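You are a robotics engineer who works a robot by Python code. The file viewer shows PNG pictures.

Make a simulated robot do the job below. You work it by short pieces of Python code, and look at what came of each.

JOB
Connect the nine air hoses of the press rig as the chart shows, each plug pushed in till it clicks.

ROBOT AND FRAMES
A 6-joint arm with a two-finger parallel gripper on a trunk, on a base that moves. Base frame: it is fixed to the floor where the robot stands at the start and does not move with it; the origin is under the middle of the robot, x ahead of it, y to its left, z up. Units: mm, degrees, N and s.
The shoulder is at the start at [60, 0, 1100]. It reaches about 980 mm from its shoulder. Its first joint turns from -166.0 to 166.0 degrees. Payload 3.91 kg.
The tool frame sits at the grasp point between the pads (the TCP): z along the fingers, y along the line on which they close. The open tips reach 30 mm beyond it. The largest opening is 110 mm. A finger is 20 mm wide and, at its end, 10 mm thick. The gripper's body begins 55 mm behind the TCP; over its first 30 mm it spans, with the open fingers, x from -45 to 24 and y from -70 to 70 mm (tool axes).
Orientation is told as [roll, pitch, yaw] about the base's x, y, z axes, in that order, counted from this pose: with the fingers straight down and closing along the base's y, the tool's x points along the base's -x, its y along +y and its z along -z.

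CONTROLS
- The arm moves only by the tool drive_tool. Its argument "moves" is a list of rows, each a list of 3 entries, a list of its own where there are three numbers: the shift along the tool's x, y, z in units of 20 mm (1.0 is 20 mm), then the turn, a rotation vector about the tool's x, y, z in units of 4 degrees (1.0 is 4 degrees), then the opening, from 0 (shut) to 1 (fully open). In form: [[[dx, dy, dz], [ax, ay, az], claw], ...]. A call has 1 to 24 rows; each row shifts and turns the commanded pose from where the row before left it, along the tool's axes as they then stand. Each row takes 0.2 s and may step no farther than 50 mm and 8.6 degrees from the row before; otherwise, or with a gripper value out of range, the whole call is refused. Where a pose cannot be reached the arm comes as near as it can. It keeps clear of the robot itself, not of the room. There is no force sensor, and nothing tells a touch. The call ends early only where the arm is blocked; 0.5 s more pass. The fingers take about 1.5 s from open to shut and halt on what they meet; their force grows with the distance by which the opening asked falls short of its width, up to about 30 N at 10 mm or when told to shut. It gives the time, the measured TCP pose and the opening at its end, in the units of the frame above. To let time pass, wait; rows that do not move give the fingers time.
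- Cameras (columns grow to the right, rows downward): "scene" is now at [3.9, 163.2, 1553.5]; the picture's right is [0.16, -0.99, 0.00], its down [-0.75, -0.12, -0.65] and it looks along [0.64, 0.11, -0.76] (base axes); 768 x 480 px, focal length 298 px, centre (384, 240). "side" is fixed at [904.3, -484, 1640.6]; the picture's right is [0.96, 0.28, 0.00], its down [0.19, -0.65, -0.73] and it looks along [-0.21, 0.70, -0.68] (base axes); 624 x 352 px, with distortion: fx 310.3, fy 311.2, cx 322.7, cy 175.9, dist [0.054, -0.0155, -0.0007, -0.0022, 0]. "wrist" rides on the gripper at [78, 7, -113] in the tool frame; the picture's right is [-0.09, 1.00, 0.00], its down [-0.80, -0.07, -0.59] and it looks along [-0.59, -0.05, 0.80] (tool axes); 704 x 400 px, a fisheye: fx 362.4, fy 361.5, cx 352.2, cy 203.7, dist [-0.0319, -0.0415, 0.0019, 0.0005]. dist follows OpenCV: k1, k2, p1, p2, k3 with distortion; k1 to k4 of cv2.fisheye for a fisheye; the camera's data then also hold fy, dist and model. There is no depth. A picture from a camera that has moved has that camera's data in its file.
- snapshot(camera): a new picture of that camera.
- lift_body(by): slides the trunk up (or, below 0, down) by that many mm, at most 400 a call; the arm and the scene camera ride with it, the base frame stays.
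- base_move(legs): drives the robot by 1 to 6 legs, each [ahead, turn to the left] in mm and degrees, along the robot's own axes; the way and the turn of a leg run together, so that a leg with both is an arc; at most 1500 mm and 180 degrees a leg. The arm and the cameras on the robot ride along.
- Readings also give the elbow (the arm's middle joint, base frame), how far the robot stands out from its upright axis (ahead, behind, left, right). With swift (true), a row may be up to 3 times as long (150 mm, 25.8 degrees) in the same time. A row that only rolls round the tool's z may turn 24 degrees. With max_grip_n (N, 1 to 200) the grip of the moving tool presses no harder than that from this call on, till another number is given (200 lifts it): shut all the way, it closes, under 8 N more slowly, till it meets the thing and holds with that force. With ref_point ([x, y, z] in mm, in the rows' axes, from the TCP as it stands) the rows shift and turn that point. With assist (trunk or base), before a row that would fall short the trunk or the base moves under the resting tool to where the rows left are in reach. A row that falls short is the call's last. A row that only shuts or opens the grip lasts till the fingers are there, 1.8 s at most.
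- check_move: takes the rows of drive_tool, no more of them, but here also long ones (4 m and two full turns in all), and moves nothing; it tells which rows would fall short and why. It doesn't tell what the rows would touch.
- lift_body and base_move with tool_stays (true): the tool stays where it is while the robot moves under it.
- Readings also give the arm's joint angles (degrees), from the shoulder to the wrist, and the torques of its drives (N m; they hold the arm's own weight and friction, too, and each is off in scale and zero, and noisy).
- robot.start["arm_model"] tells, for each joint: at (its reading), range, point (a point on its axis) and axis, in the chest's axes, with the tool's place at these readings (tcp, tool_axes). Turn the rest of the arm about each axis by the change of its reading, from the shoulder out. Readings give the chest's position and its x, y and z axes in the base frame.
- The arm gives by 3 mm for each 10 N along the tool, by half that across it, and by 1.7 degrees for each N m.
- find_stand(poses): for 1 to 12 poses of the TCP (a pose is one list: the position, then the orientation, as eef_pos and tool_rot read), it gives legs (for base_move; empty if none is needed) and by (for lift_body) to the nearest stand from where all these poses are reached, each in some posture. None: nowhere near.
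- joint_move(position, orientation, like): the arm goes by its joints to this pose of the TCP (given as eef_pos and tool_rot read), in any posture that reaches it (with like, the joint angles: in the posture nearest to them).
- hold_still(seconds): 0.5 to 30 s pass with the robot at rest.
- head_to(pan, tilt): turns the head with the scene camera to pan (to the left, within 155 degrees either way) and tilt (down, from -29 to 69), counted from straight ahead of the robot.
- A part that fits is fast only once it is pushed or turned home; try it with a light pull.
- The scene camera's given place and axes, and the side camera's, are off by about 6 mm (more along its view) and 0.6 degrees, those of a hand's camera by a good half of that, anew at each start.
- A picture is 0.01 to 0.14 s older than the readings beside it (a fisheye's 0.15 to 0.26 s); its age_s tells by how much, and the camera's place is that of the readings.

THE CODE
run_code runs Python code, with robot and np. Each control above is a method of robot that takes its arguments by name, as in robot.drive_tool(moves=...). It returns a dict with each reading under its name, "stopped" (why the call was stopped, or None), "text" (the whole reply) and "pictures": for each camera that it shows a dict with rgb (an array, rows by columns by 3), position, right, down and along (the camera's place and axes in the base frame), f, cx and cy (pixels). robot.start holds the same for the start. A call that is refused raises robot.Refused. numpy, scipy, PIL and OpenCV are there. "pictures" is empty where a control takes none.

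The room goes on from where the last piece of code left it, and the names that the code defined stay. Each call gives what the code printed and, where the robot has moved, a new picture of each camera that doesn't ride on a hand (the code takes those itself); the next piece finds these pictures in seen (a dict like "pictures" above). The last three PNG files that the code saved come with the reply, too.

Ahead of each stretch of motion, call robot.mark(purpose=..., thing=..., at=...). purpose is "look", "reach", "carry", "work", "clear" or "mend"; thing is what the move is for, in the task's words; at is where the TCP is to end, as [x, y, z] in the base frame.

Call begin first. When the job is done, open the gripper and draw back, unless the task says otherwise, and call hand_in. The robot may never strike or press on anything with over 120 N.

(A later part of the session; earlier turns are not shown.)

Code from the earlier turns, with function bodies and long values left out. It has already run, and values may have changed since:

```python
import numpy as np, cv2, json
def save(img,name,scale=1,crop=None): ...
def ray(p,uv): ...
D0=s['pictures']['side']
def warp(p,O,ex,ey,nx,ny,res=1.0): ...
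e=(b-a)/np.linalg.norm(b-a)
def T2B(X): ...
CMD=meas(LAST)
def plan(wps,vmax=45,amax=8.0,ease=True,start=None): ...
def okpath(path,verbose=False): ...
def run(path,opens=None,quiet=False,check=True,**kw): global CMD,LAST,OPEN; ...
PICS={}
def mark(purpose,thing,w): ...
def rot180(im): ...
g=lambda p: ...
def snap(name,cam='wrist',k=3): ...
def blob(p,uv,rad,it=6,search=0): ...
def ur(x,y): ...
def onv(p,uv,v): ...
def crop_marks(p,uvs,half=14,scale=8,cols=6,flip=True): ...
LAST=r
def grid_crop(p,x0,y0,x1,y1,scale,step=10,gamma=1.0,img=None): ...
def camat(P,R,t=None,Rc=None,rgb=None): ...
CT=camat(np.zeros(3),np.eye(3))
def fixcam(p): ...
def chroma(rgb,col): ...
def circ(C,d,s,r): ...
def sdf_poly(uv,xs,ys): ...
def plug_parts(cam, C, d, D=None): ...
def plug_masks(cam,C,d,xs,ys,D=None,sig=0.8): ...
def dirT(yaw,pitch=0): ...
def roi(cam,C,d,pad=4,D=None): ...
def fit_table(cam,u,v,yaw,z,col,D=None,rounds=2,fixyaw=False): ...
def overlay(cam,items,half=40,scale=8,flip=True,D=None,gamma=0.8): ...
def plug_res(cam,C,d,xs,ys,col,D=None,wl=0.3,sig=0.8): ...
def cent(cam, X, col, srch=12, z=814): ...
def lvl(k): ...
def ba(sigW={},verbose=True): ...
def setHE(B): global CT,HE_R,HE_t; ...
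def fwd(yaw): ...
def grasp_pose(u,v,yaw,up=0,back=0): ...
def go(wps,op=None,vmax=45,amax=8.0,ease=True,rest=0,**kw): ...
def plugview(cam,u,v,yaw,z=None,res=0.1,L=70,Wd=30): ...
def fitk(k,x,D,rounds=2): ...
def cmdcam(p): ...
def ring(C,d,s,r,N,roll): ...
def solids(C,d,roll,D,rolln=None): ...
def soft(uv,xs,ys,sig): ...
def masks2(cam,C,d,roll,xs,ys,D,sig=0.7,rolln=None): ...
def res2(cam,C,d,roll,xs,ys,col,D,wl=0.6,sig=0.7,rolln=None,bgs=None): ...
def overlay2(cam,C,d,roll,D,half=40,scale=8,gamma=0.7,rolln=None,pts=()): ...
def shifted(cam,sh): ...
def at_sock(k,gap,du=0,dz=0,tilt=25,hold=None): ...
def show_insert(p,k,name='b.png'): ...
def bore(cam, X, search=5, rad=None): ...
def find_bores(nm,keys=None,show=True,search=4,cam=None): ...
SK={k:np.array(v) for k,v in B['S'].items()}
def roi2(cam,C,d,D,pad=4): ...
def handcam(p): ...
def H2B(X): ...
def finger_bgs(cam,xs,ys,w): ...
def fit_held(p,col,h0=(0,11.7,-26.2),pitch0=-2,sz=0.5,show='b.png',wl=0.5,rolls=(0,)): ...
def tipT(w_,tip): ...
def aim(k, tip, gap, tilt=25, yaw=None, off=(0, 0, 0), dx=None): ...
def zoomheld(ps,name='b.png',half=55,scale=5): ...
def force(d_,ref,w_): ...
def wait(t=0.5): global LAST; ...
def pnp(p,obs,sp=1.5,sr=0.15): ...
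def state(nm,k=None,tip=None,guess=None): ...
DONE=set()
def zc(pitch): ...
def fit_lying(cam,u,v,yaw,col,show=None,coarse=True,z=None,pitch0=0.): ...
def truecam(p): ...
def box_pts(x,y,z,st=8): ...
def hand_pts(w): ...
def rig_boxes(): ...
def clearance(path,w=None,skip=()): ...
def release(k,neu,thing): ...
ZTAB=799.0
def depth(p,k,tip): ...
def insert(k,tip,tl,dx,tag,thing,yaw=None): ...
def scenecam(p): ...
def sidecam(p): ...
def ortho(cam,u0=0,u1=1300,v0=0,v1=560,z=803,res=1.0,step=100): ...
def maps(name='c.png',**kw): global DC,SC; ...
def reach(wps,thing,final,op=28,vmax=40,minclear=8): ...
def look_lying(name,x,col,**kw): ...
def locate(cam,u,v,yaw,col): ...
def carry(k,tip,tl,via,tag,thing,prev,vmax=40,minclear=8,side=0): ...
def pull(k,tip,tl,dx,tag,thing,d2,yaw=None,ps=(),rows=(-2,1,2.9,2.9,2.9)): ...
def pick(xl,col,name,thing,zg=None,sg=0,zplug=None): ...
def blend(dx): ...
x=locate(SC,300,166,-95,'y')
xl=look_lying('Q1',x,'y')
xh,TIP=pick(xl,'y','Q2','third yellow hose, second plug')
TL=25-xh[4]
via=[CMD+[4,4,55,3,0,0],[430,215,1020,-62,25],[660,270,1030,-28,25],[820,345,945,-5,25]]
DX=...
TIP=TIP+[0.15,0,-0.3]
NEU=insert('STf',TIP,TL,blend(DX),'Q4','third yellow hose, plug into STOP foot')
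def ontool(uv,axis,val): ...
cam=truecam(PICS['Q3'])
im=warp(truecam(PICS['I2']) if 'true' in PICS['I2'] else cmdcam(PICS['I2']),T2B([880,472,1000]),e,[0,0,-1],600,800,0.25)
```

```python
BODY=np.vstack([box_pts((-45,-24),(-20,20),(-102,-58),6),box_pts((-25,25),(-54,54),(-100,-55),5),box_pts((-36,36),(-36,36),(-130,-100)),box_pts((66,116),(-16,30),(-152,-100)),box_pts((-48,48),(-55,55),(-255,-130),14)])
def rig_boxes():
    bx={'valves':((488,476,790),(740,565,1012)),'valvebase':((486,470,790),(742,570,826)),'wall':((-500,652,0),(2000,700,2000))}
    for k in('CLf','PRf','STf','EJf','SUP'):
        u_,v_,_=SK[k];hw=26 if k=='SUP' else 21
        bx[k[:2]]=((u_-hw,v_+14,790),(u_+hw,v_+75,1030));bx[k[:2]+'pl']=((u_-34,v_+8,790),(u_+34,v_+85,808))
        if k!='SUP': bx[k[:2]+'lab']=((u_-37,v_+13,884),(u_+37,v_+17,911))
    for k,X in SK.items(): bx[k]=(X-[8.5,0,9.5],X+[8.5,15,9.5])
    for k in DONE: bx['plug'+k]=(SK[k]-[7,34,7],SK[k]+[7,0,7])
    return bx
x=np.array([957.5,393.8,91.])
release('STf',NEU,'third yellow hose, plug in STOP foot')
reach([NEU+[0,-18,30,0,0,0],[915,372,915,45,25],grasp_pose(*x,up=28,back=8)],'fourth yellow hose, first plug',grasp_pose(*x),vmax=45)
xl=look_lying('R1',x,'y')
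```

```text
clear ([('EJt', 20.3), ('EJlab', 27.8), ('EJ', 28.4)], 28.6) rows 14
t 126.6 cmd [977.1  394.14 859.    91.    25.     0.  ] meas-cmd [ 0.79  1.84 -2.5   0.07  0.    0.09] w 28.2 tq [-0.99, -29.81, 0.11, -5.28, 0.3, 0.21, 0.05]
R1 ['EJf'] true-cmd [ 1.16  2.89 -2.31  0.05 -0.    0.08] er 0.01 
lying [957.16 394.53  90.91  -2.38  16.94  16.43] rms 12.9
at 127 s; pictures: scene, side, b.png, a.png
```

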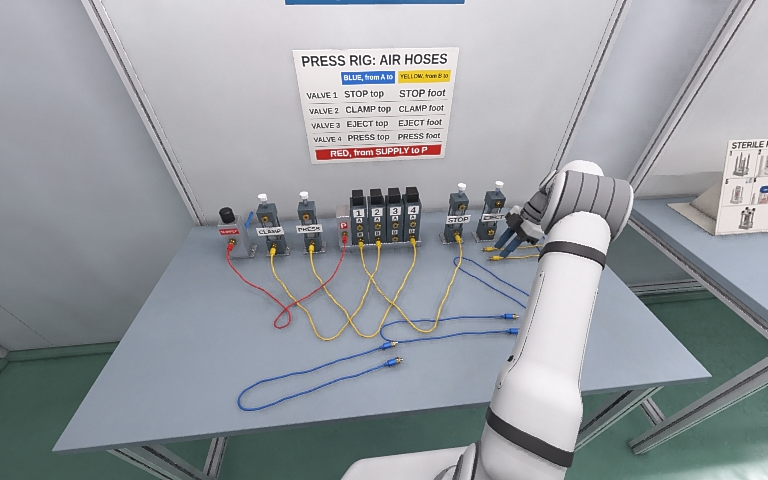

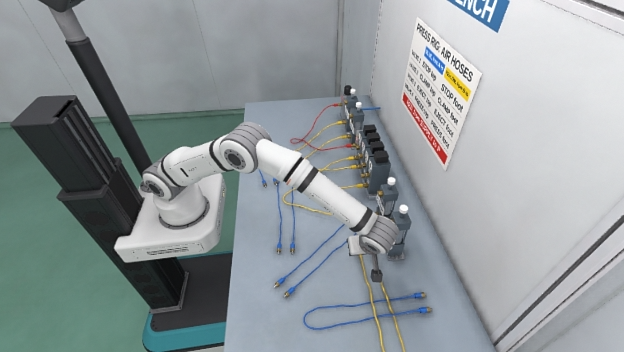

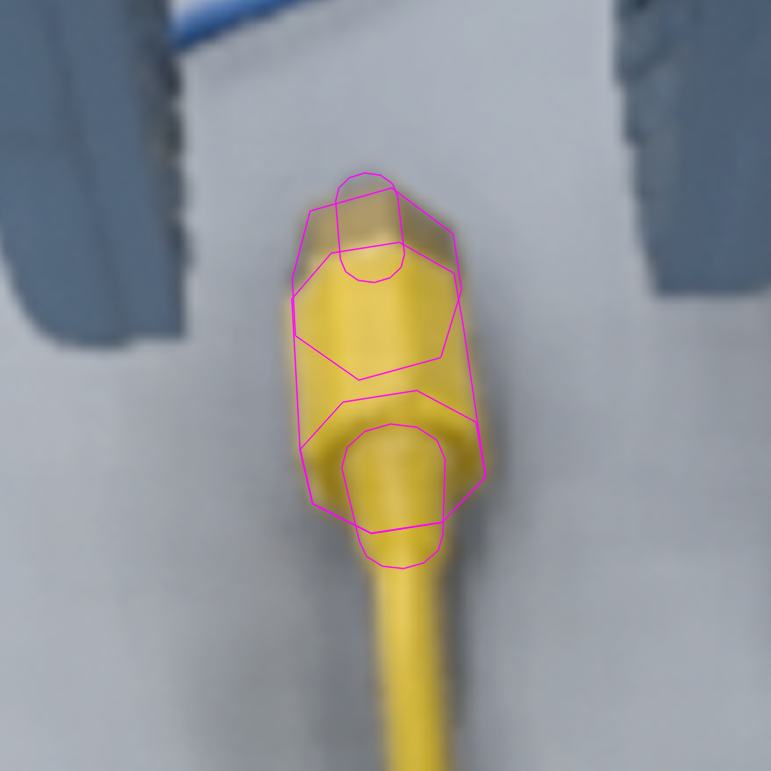

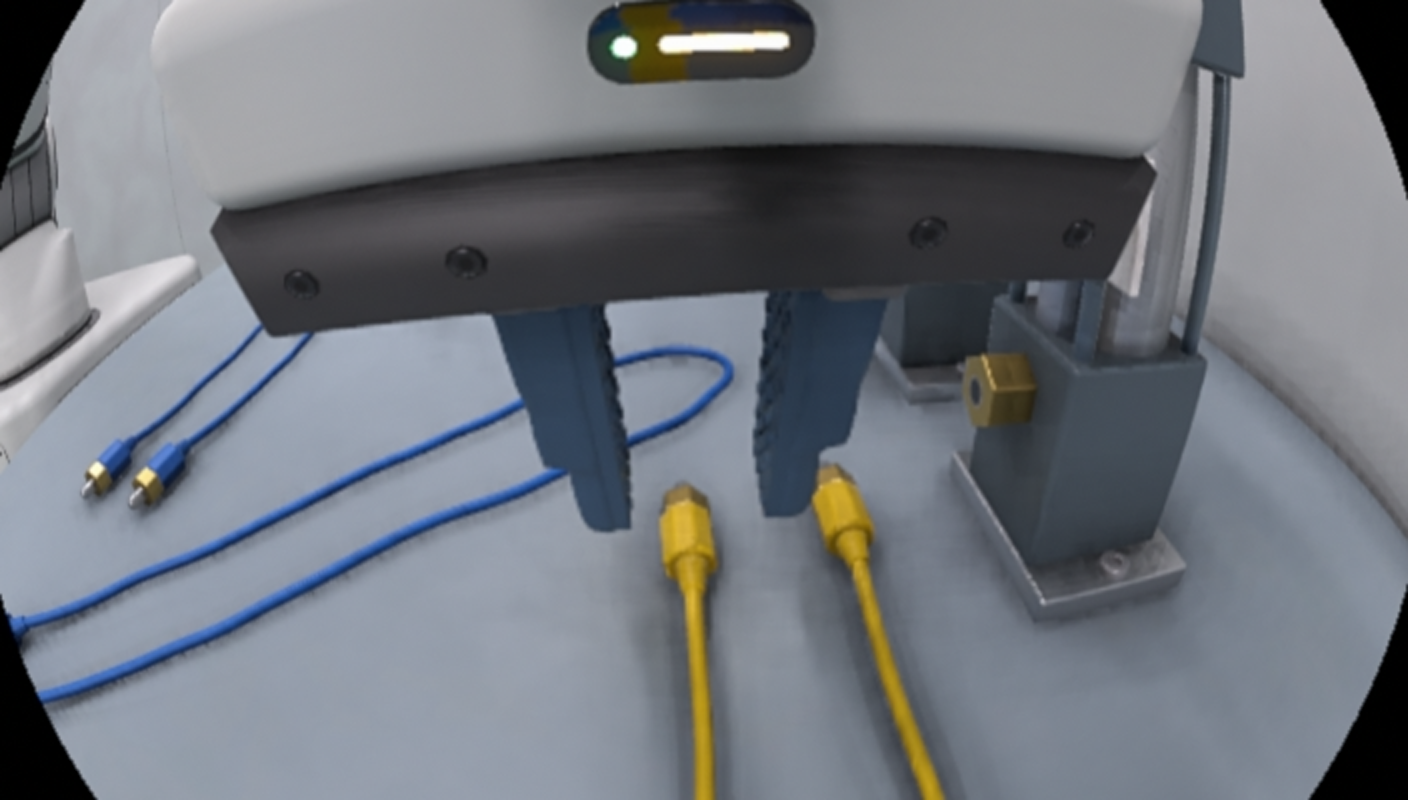

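```python
xl[3]=-1
xh,TIP=pick(xl,'y','R2','fourth yellow hose, first plug');TL=25-xh[4]
via=[CMD+[0,-14,45,-3,0,0],[860,305,940,55,25],[700,325,935,12,25]]
print(okpath(plan(via+[aim('3B',TIP,7,TL)],42),True))
if LAST['gripper_width']>11 and abs(xh[4])<9:
    DX=carry('3B',TIP,TL,via,'R3','fourth yellow hose, plug to valve 3 port B','R2',side=1,vmax=42)
```

```text
clear ([('EJt', 20.4), ('EJlab', 27.2), ('EJ', 27.6)], 0.6)
t 128.4 cmd [968.41 394.61 831.    90.91  25.     0.  ] meas-cmd [ 1.47  0.38 -0.1   0.22  0.    0.  ] w 12.0 tq [-0.95, -26.96, -0.07, -4.36, 0.1, 0.41, 0.02]
R2 ['EJf'] true-cmd [ 2.07  2.48  0.4   0.2   0.   -0.  ] er 0.01 
held: C [  0.12  14.09 -26.27] yaw,pitch [-0.81 -0.46] roll [23.05 18.16] tip [  0.48  39.58 -26.48] rms 9.2
range shifts -0.1 -1.6 tip [  0.5   38.98 -26.05]
rows 16 qmin [  -4.72   11.26   71.36   -6.04   18.8  -130.85] qmax [ 32.95  49.45 121.29  33.61  74.44   9.79] dq [ 5.38  7.24  9.34 10.79  5.88 21.52] err 0.0
True
clear ([('3B', 24.2), ('plug2B', 32.5), ('plug4B', 33.0)], 41.6) seated ([('3B', 7.8), ('valves', 21.9), ('3A', 24.2)], 41.6) rows 16
t 132.1 cmd [660.84 415.75 872.03   0.3   25.46   0.  ] meas-cmd [-0.25  0.78 -1.13  0.01  0.04  0.18] w 12.0 tq [-0.99, -22.44, -0.02, -4.74, -0.04, -0.48, 0.07]
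R3 ['STt', 'EJf', 'EJt'] true-cmd [ 0.41  0.28 -1.14 -0.06 -0.04  0.14] er 0.06 socket-tip [-0.42  6.74  1.16]
bore seen-expected [-0.45 -0.02]
at 132 s; pictures: scene, side, b.png, a.png, c.png
```

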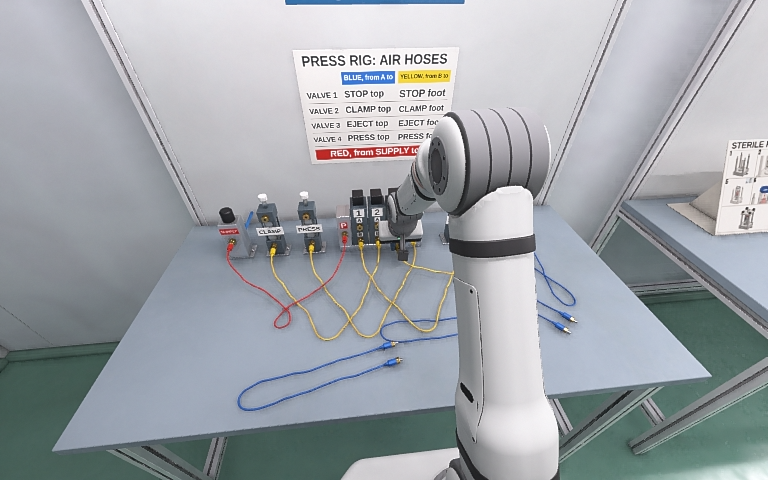

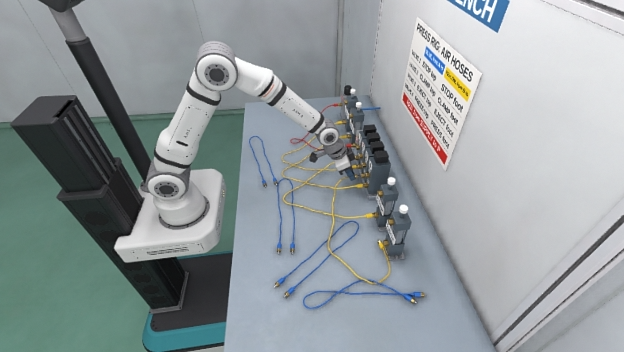

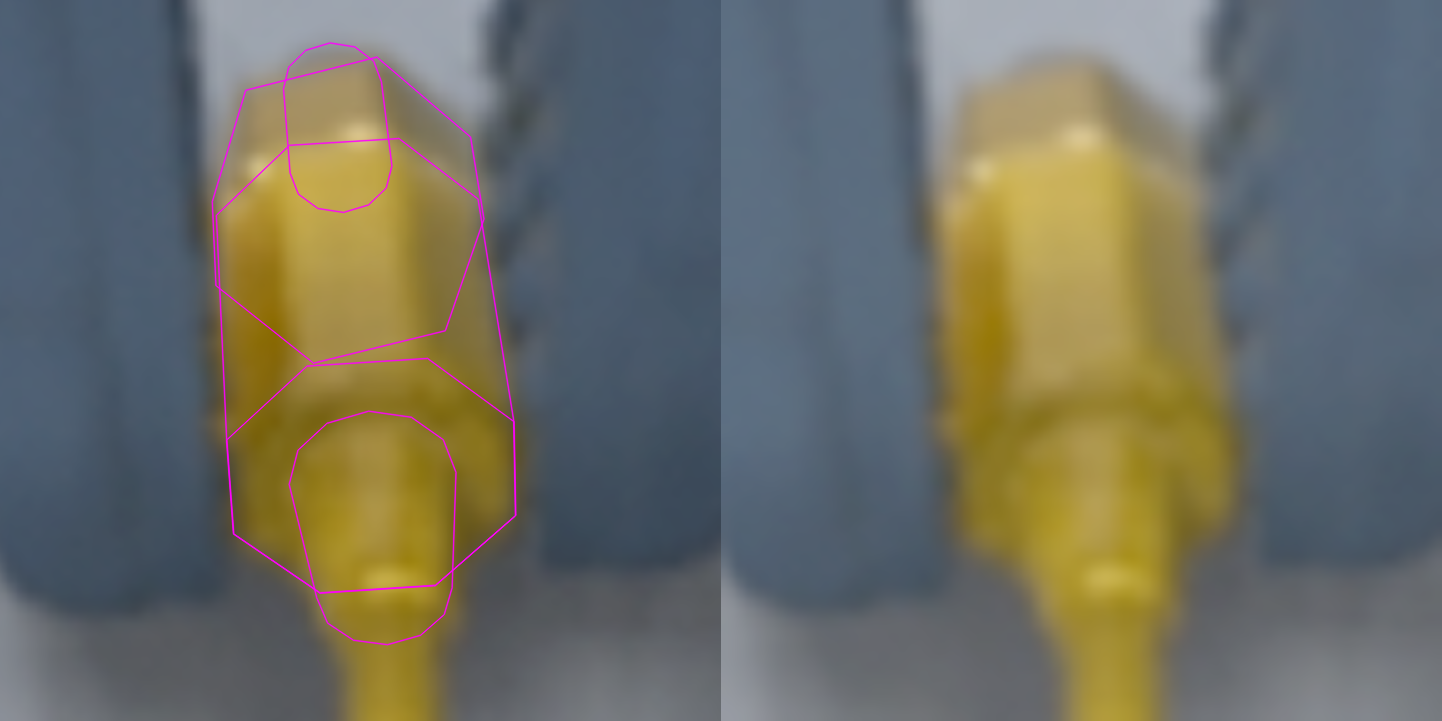

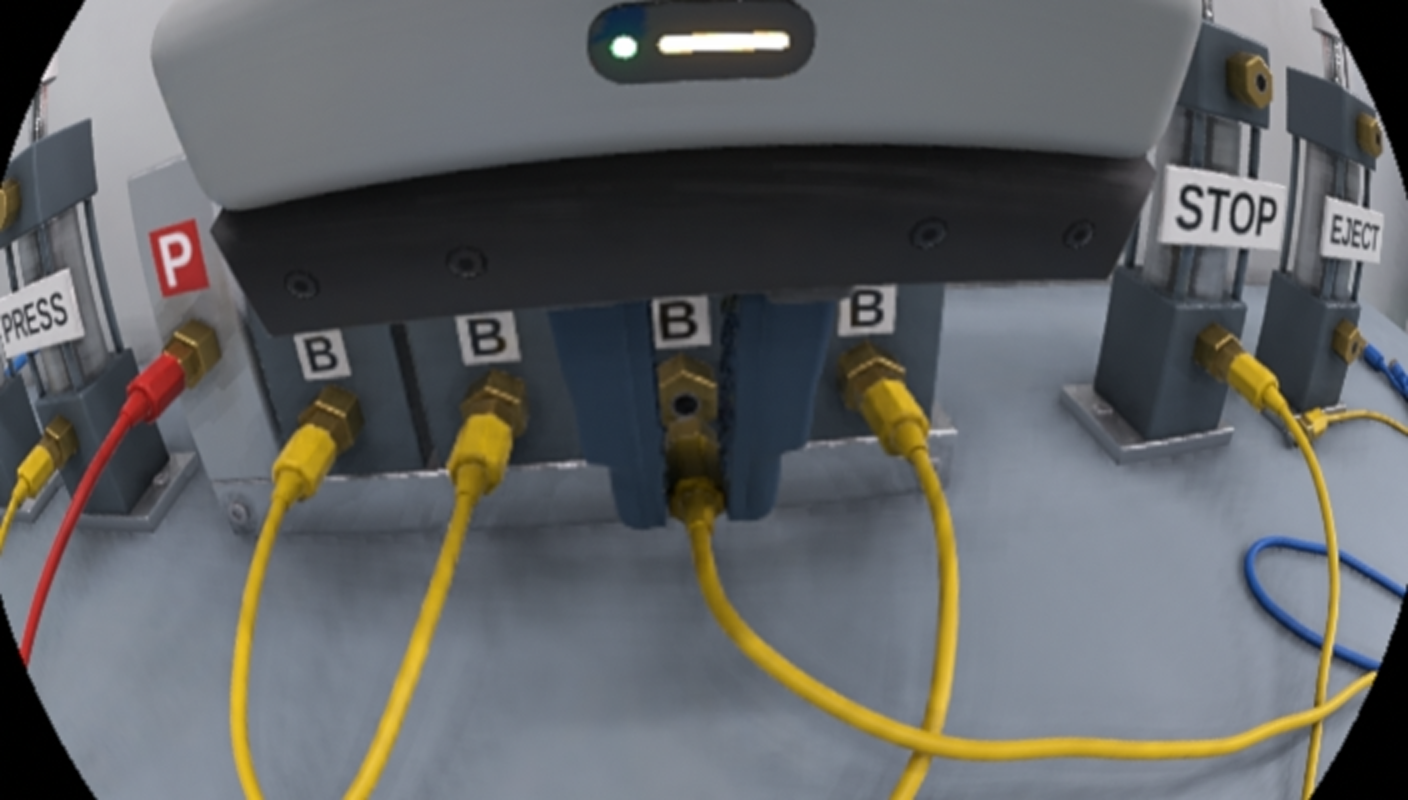

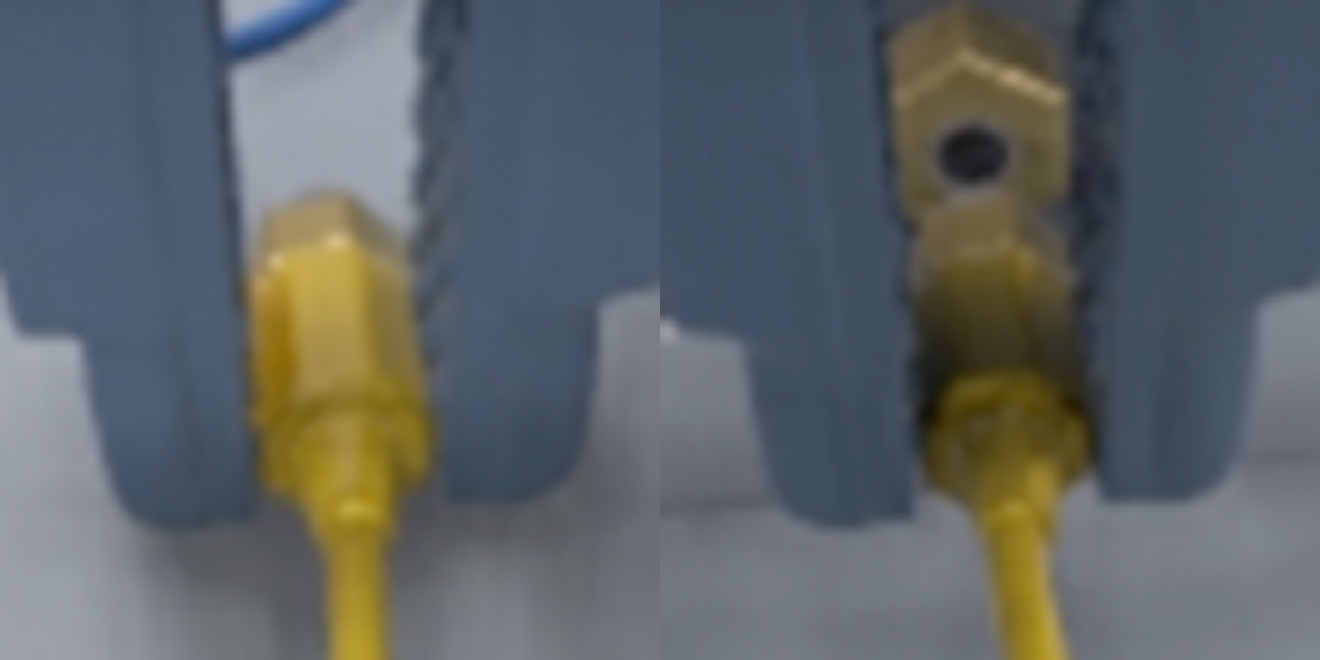

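```python
TIP=TIP+[0.15,0,-0.35]
NEU=insert('3B',TIP,TL,blend(DX),'R4','fourth yellow hose, plug into valve 3 port B');print(NEU)
maps(u0=600,u1=1300,v0=100,v1=560,res=0.7)
save(DC['rgb'],'a.png',6,(290,200,440,330))
```

```text
R4a ['STt', 'EJf'] true-cmd [ 1.53 -3.76  0.35 -0.09 -0.82  0.25] er 0.05 socket-tip [-1.09 -3.74  0.36]
t 134.4 cmd [660.2  440.01 872.2    0.31  25.51  -0.03] meas-cmd [ 0.64 -7.35  0.4  -0.04 -1.41  0.12] w 12.0 tq [-0.25, -24.17, 0.03, -12.0, -0.06, -3.89, 0.01]
R4b ['STt', 'EJf'] true-cmd [ 0.73 -7.74  0.6  -0.05 -1.38  0.17] er 0.02 socket-tip [-0.24 -8.91  0.48]
t 135.5 cmd [660.51 428.65 871.35   0.3   25.51   0.  ] meas-cmd [0.22 4.26 0.05 0.02 0.39 0.18] w 12.0 tq [-1.25, -20.71, 0.14, -3.23, 0.03, 0.4, 0.02]
R4c ['STt', 'EJf'] true-cmd [ 0.51  3.3   0.22 -0.14  0.35  0.13] er 0.03 socket-tip [-0.41 -9.38  0.54]
depth home 8.91, under pull 9.38
[660.5  431.55 871.35   0.3   25.51   0.  ]
at 136 s; pictures: scene, side, b.png, c.png, a.png
```

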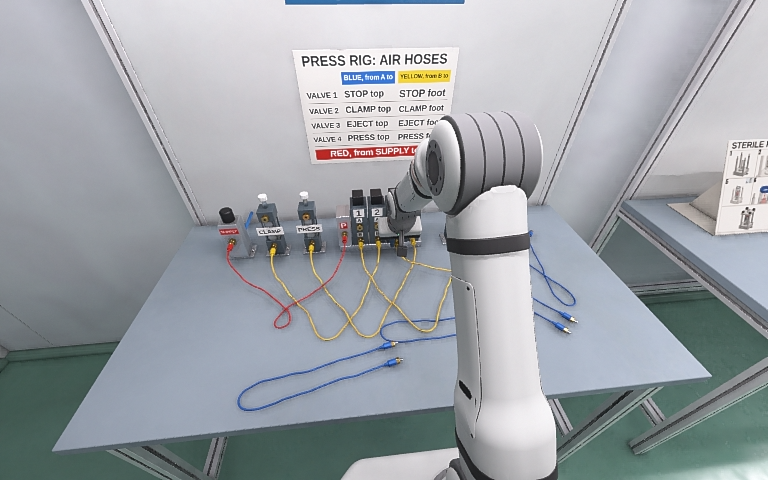

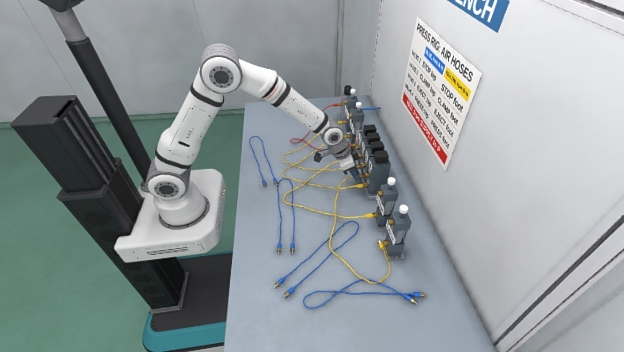

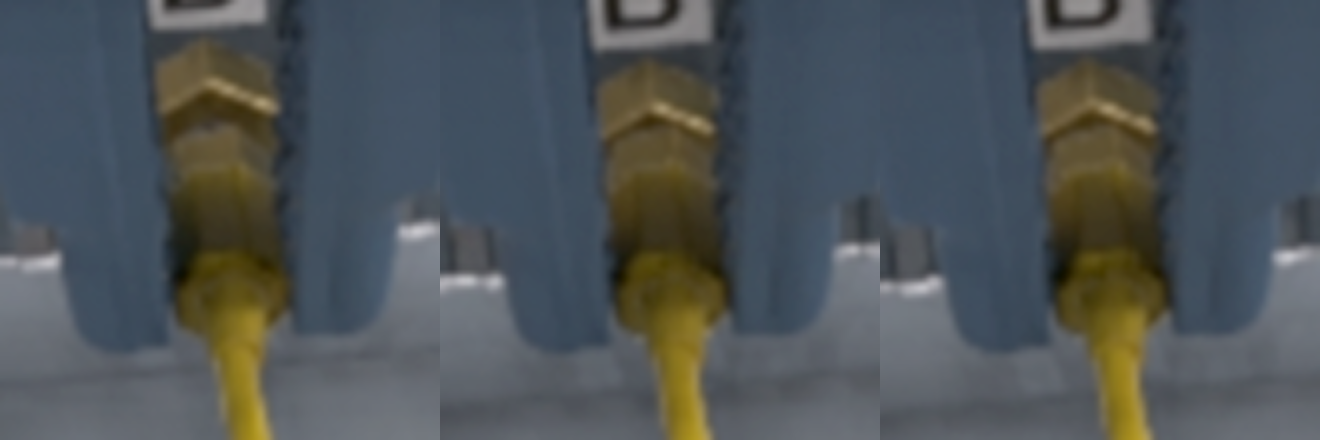

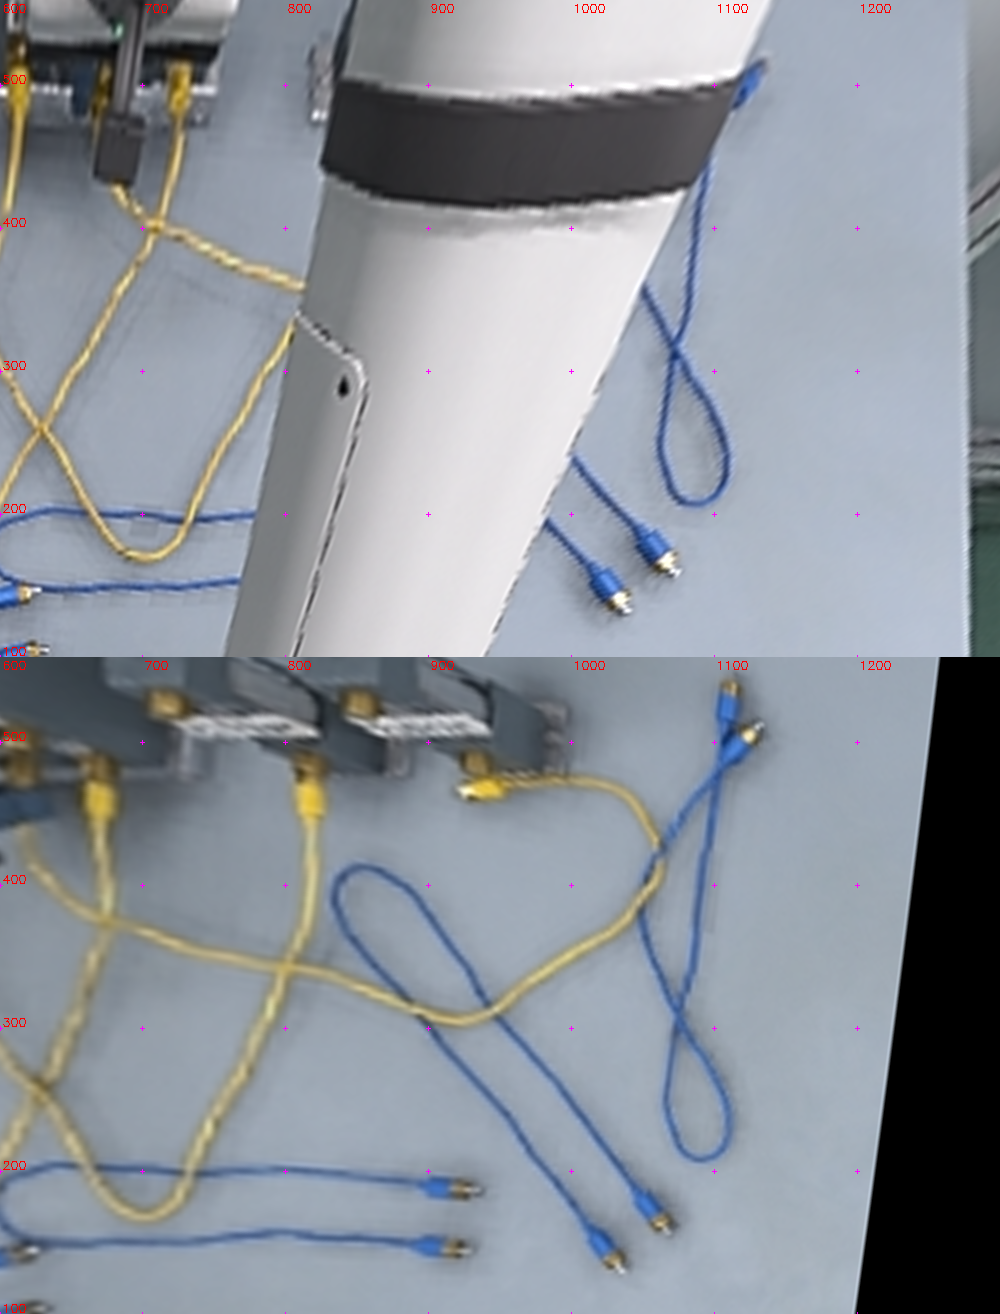

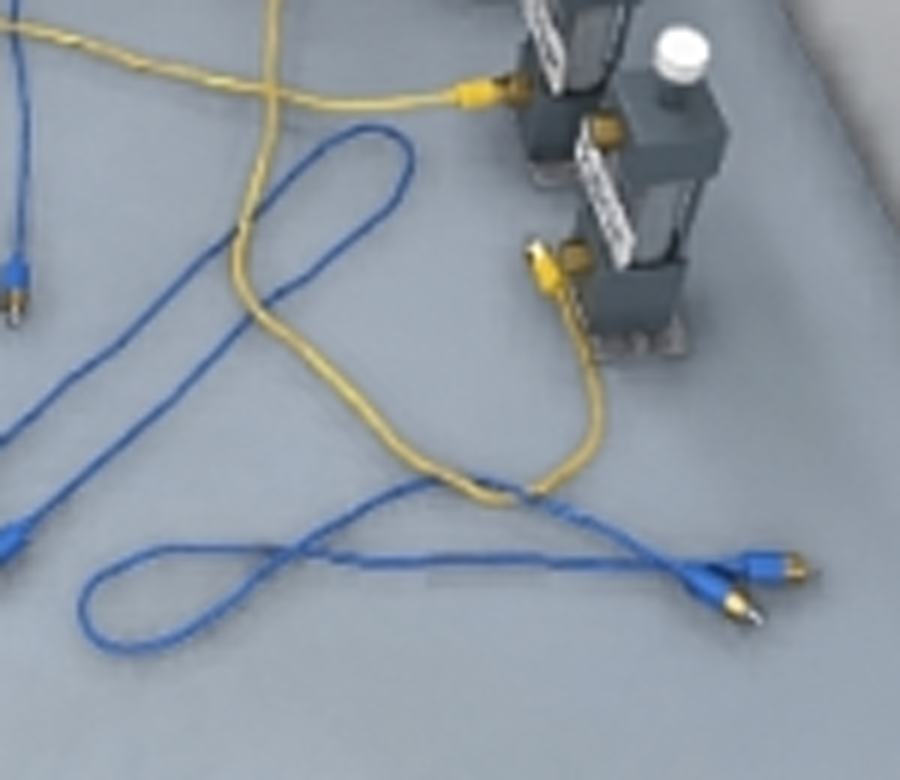

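```python
HP=np.array([1046,457.]);HY=45.;HT=15.
def hose_pose(P,yaw,tilt=HT,up=0):
    t=np.radians(tilt);dep=30*np.cos(t)+9.5*np.sin(t);al=30*np.sin(t)-9.5*np.cos(t)+4
    return np.r_[np.array([P[0],P[1],ZTAB-0.4+dep+up])-al*fwd(yaw),yaw,tilt,0]
G=hose_pose(HP,HY);print(G,clearance([G],26))
release('3B',NEU,'fourth yellow hose, plug in valve 3 port B')
reach([NEU+[0,-18,32,0,0,0],[800,365,940,14,23],[990,385,915,38,17],hose_pose(HP,HY,up=30)+[3,-3,0,0,0,0]],'fourth yellow hose, to draw its plug clear of the EJECT cylinder',G,op=26,vmax=45)
p,d_=state('S1');save(rot180(p['rgb']),'a.png',2)
save(ortho(truecam(p),u0=900,u1=1180,v0=340,v1=560,z=801,res=0.25,step=20),'b.png')
```

```text
[1047.83  455.17  830.04   45.     15.      0.  ] ([('EJlab', 21.2), ('EJpl', 31.0), ('EJ', 34.8)], -0.5)
clear ([('EJlab', 30.5), ('EJ', 38.9), ('plug3B', 41.7)], 29.5) rows 13
t 139.3 cmd [1050.83  452.17  860.04   45.     15.      0.  ] meas-cmd [ 2.19  1.2  -0.84  0.05 -0.1   0.1 ] w 26.3 tq [-0.37, -30.55, -0.08, -6.24, 0.25, -0.11, -0.07]
S1 [] true-cmd [ 2.19  1.2  -0.84  0.05 -0.1   0.1 ] er 9.00
at 139 s; pictures: scene, side, a.png, b.png
```

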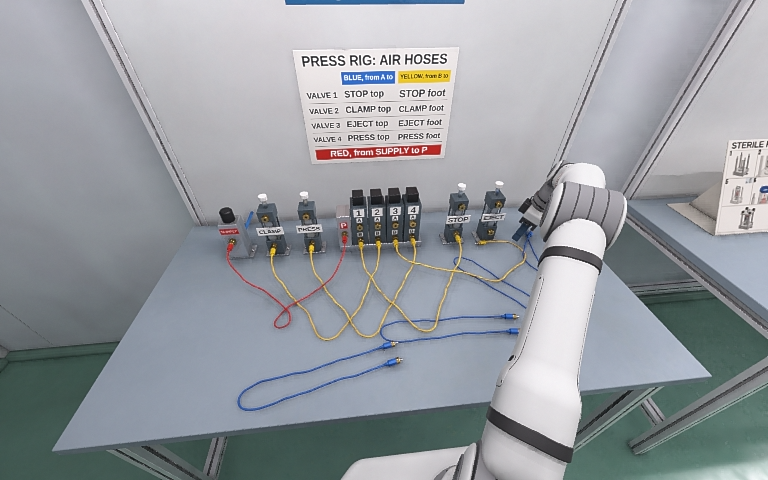

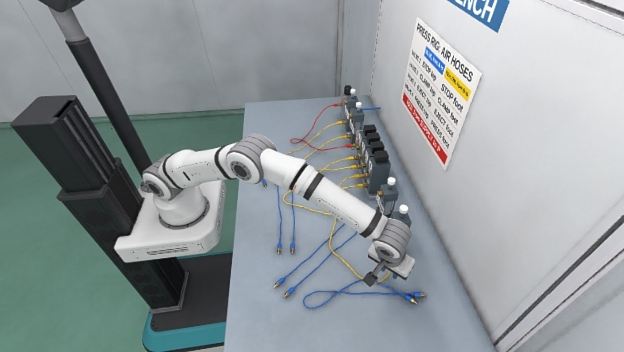

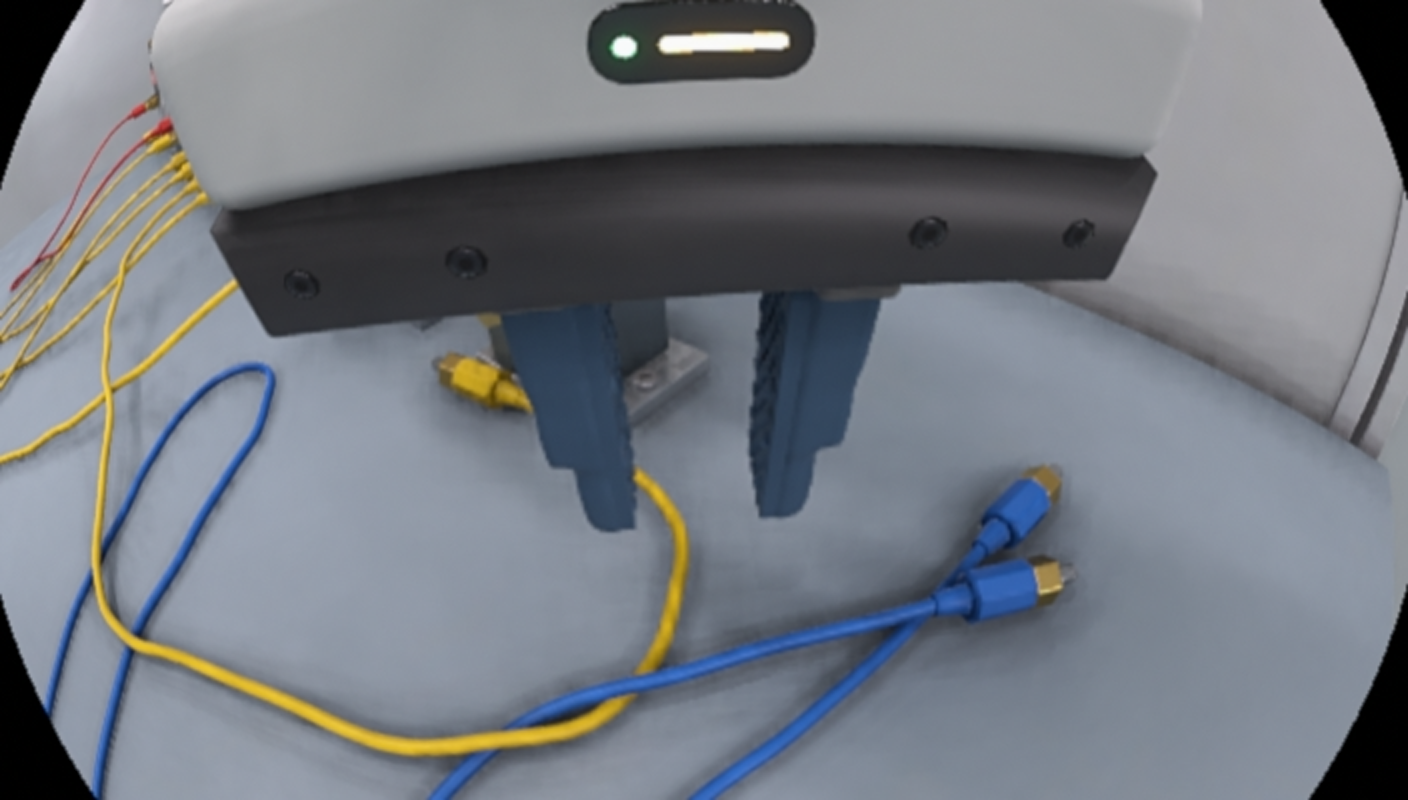

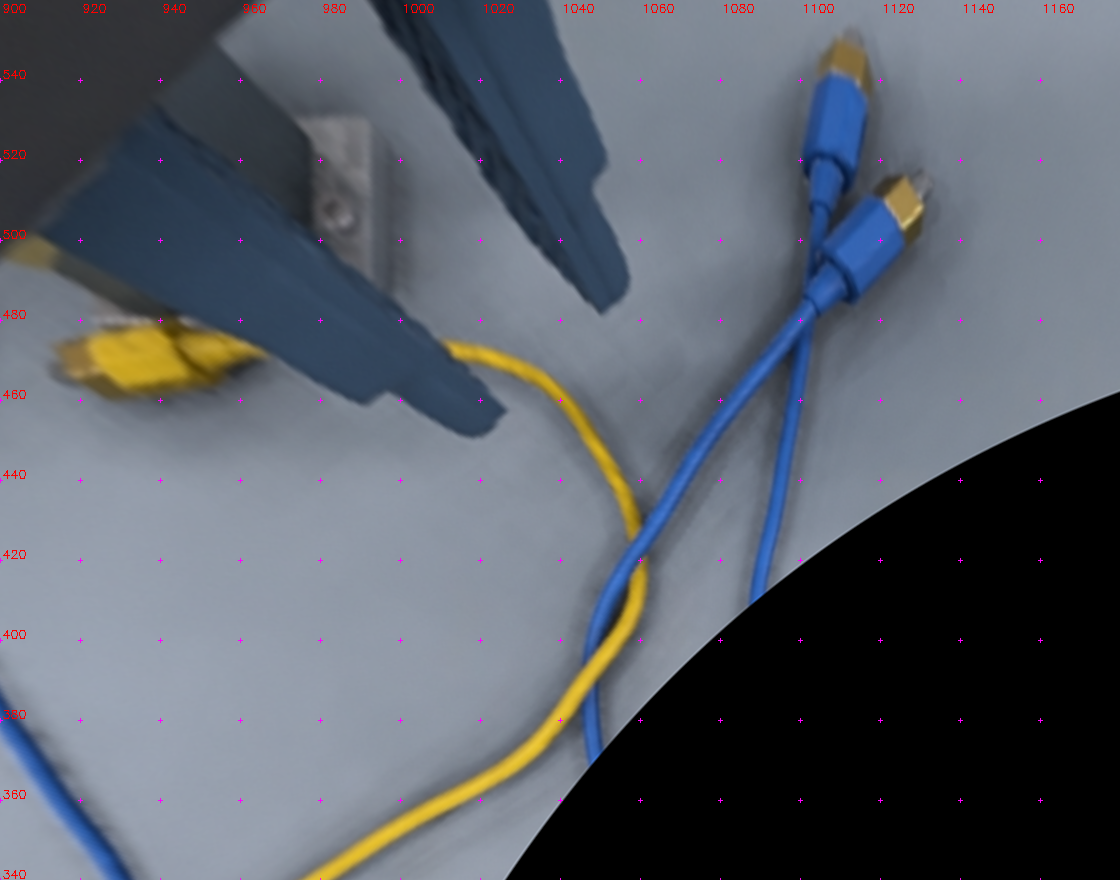

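```python
G=hose_pose((1040.5,460.5),40)
print(clearance([G],26))
mark('reach','fourth yellow hose, to draw its plug clear of the EJECT cylinder',G)
path=plan([G],vmax=14);run(path+[G],[26]*len(path)+[0])
p=snap('S2');save(rot180(p['rgb']),'a.png',2)
if LAST['gripper_width']>1.5:
    E=hose_pose((1012,312),22,up=5)
    mark('carry','fourth yellow hose, its plug clear of the EJECT cylinder',E)
    go([hose_pose((1036,425),38,up=16),hose_pose((1022,360),29,up=20),E],vmax=22,rest=1)
    p,d_=state('S3');save(rot180(p['rgb']),'b.png',2)
    maps(u0=600,u1=1300,v0=100,v1=560,res=0.7)
```

```text
([('EJlab', 13.3), ('EJpl', 22.7), ('EJ', 27.7)], -0.5)
t 141.0 cmd [1042.16  458.52  830.04   40.     15.      0.  ] meas-cmd [ 1.42 -0.78  2.06 -0.07 -0.2   0.  ] w 2.7 tq [-0.64, -27.61, -0.1, -5.04, 0.13, -0.61, -0.1]
t 143.1 cmd [1012.97  309.6   835.04   22.     15.      0.  ] meas-cmd [ 0.64  0.17 -0.64  0.08  0.    0.19] w 2.7 tq [-0.73, -24.34, 0.0, -5.19, 0.05, 0.02, 0.05]
S3 ['1A'] true-cmd [ 0.58  0.08 -0.34  0.1   0.04  0.23] er 0.01
at 143 s; pictures: scene, side, a.png, b.png, c.png
```

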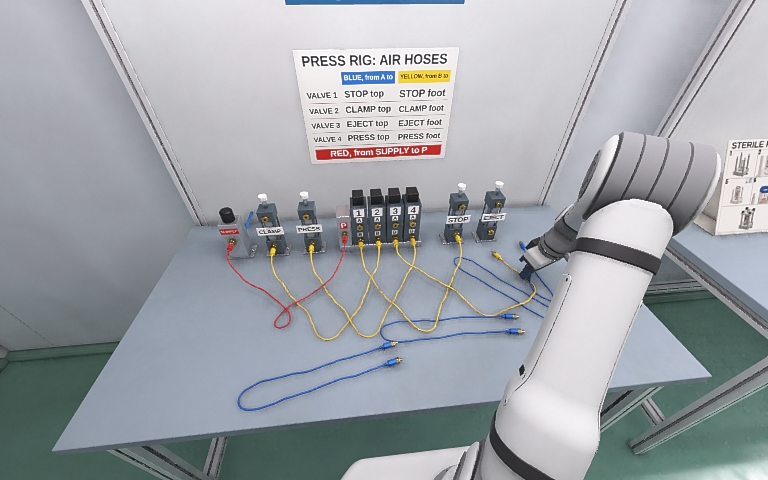

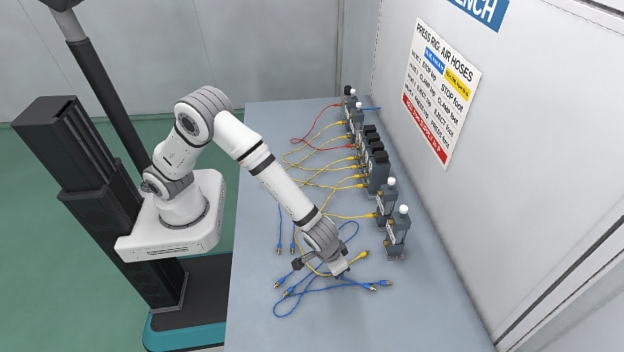

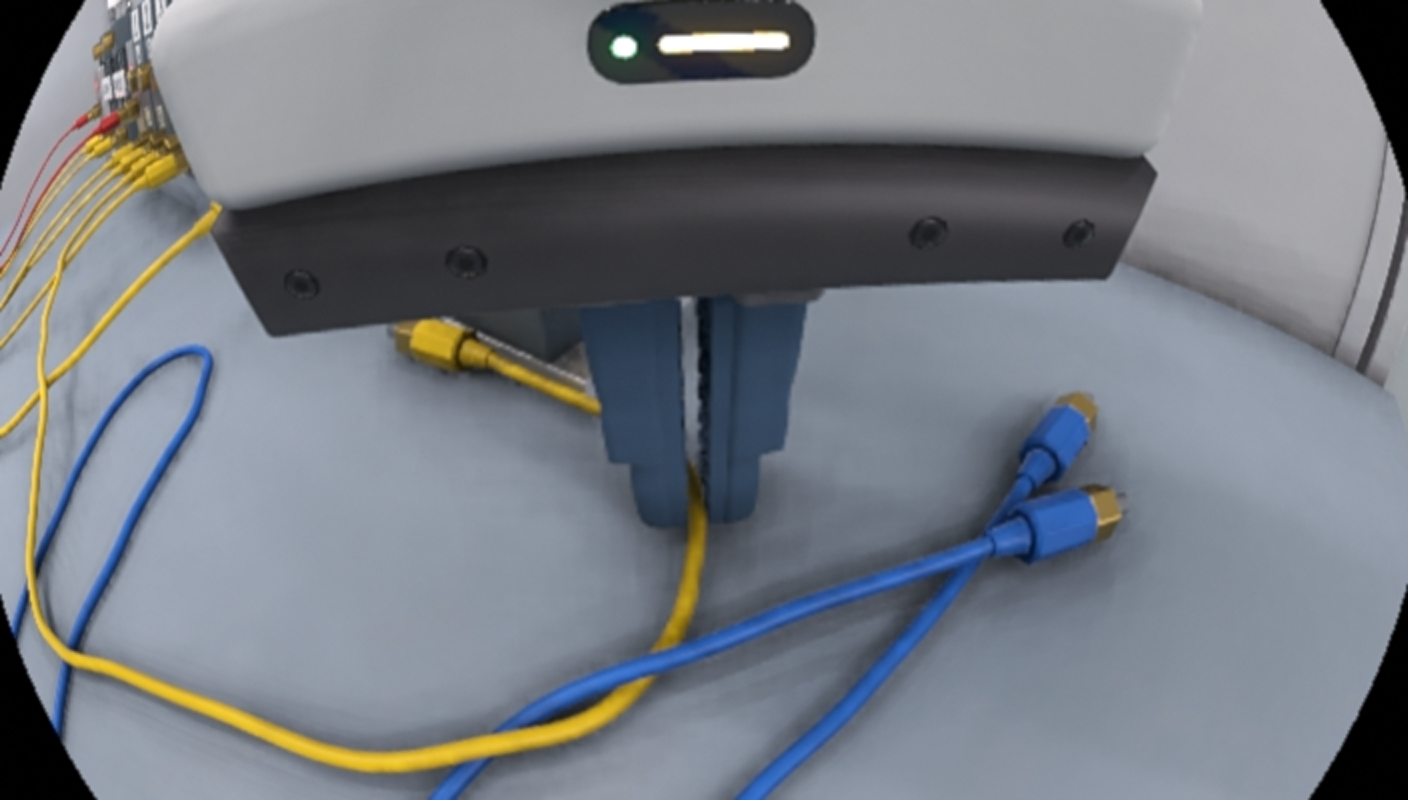

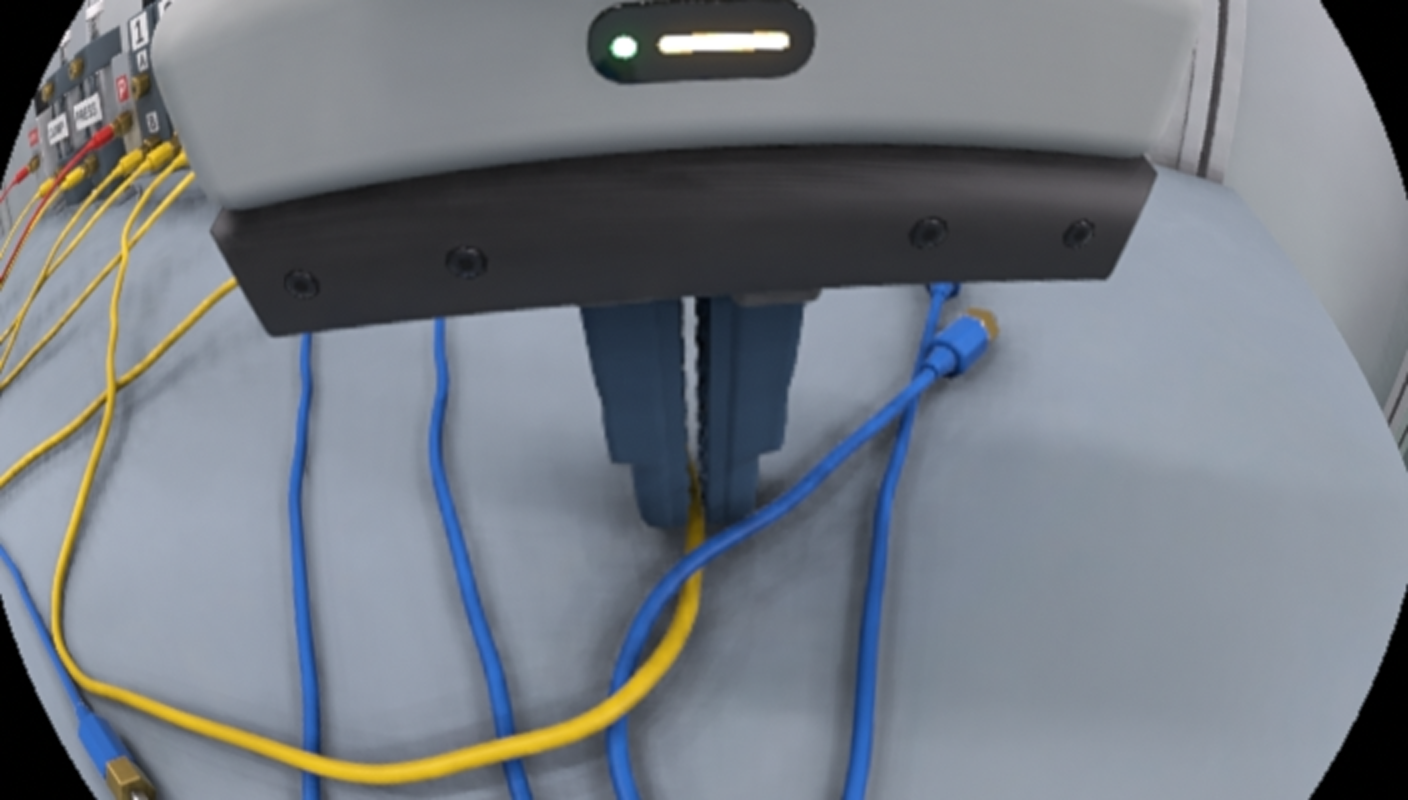

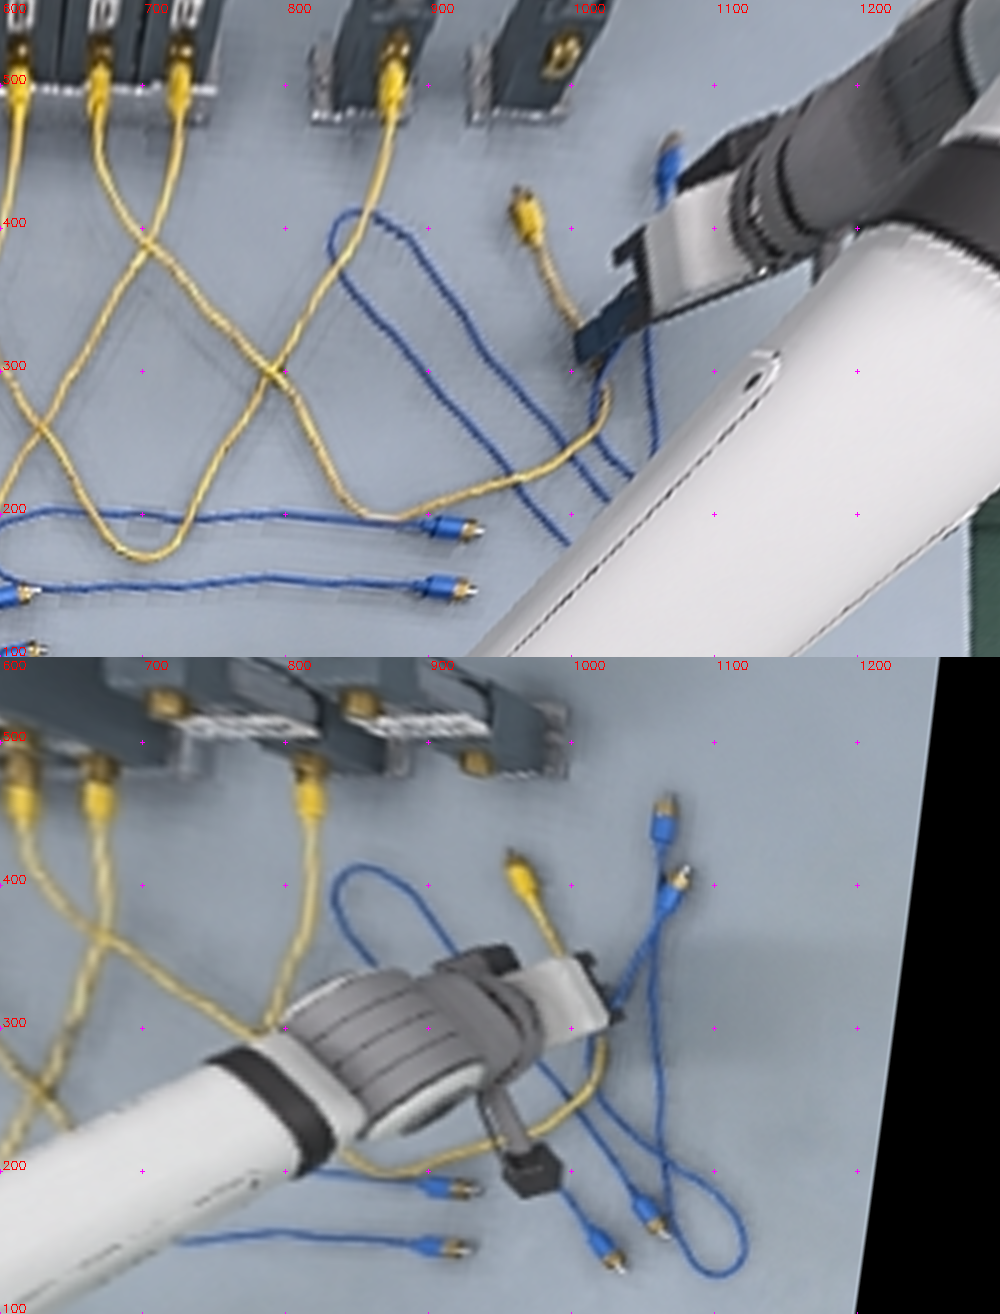

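```python
x=locate(DC,966,403,24,'y')
mark('clear','fourth yellow hose',CMD+[0,0,25,0,0,0])
run([CMD.copy()],[16],quiet=True)
reach([CMD+[-2,5,24,0,2,0],grasp_pose(*x,up=28,back=8)],'fourth yellow hose, second plug',grasp_pose(*x),vmax=25)
xl=look_lying('T1',x,'y')
```

```text
located [968.9  401.11  24.  ]
clear ([('EJf', 54.2), ('EJt', 60.4), ('EJpl', 64.9)], 28.4) rows 6
t 145.5 cmd [976.87 383.21 859.    24.    25.     0.  ] meas-cmd [ 2.15 -1.01 -1.1  -0.23 -0.2   0.09] w 27.6 tq [-0.43, -25.37, 0.0, -4.95, 0.29, -0.13, -0.09]
T1 ['2A', '3A'] true-cmd [ 2.06 -1.33 -1.44 -0.18 -0.21  0.08] er 0.03 
lying [962.85 406.82  41.96  12.94  36.79  13.99] rms 6.8
at 146 s; pictures: scene, side, b.png, a.png
```

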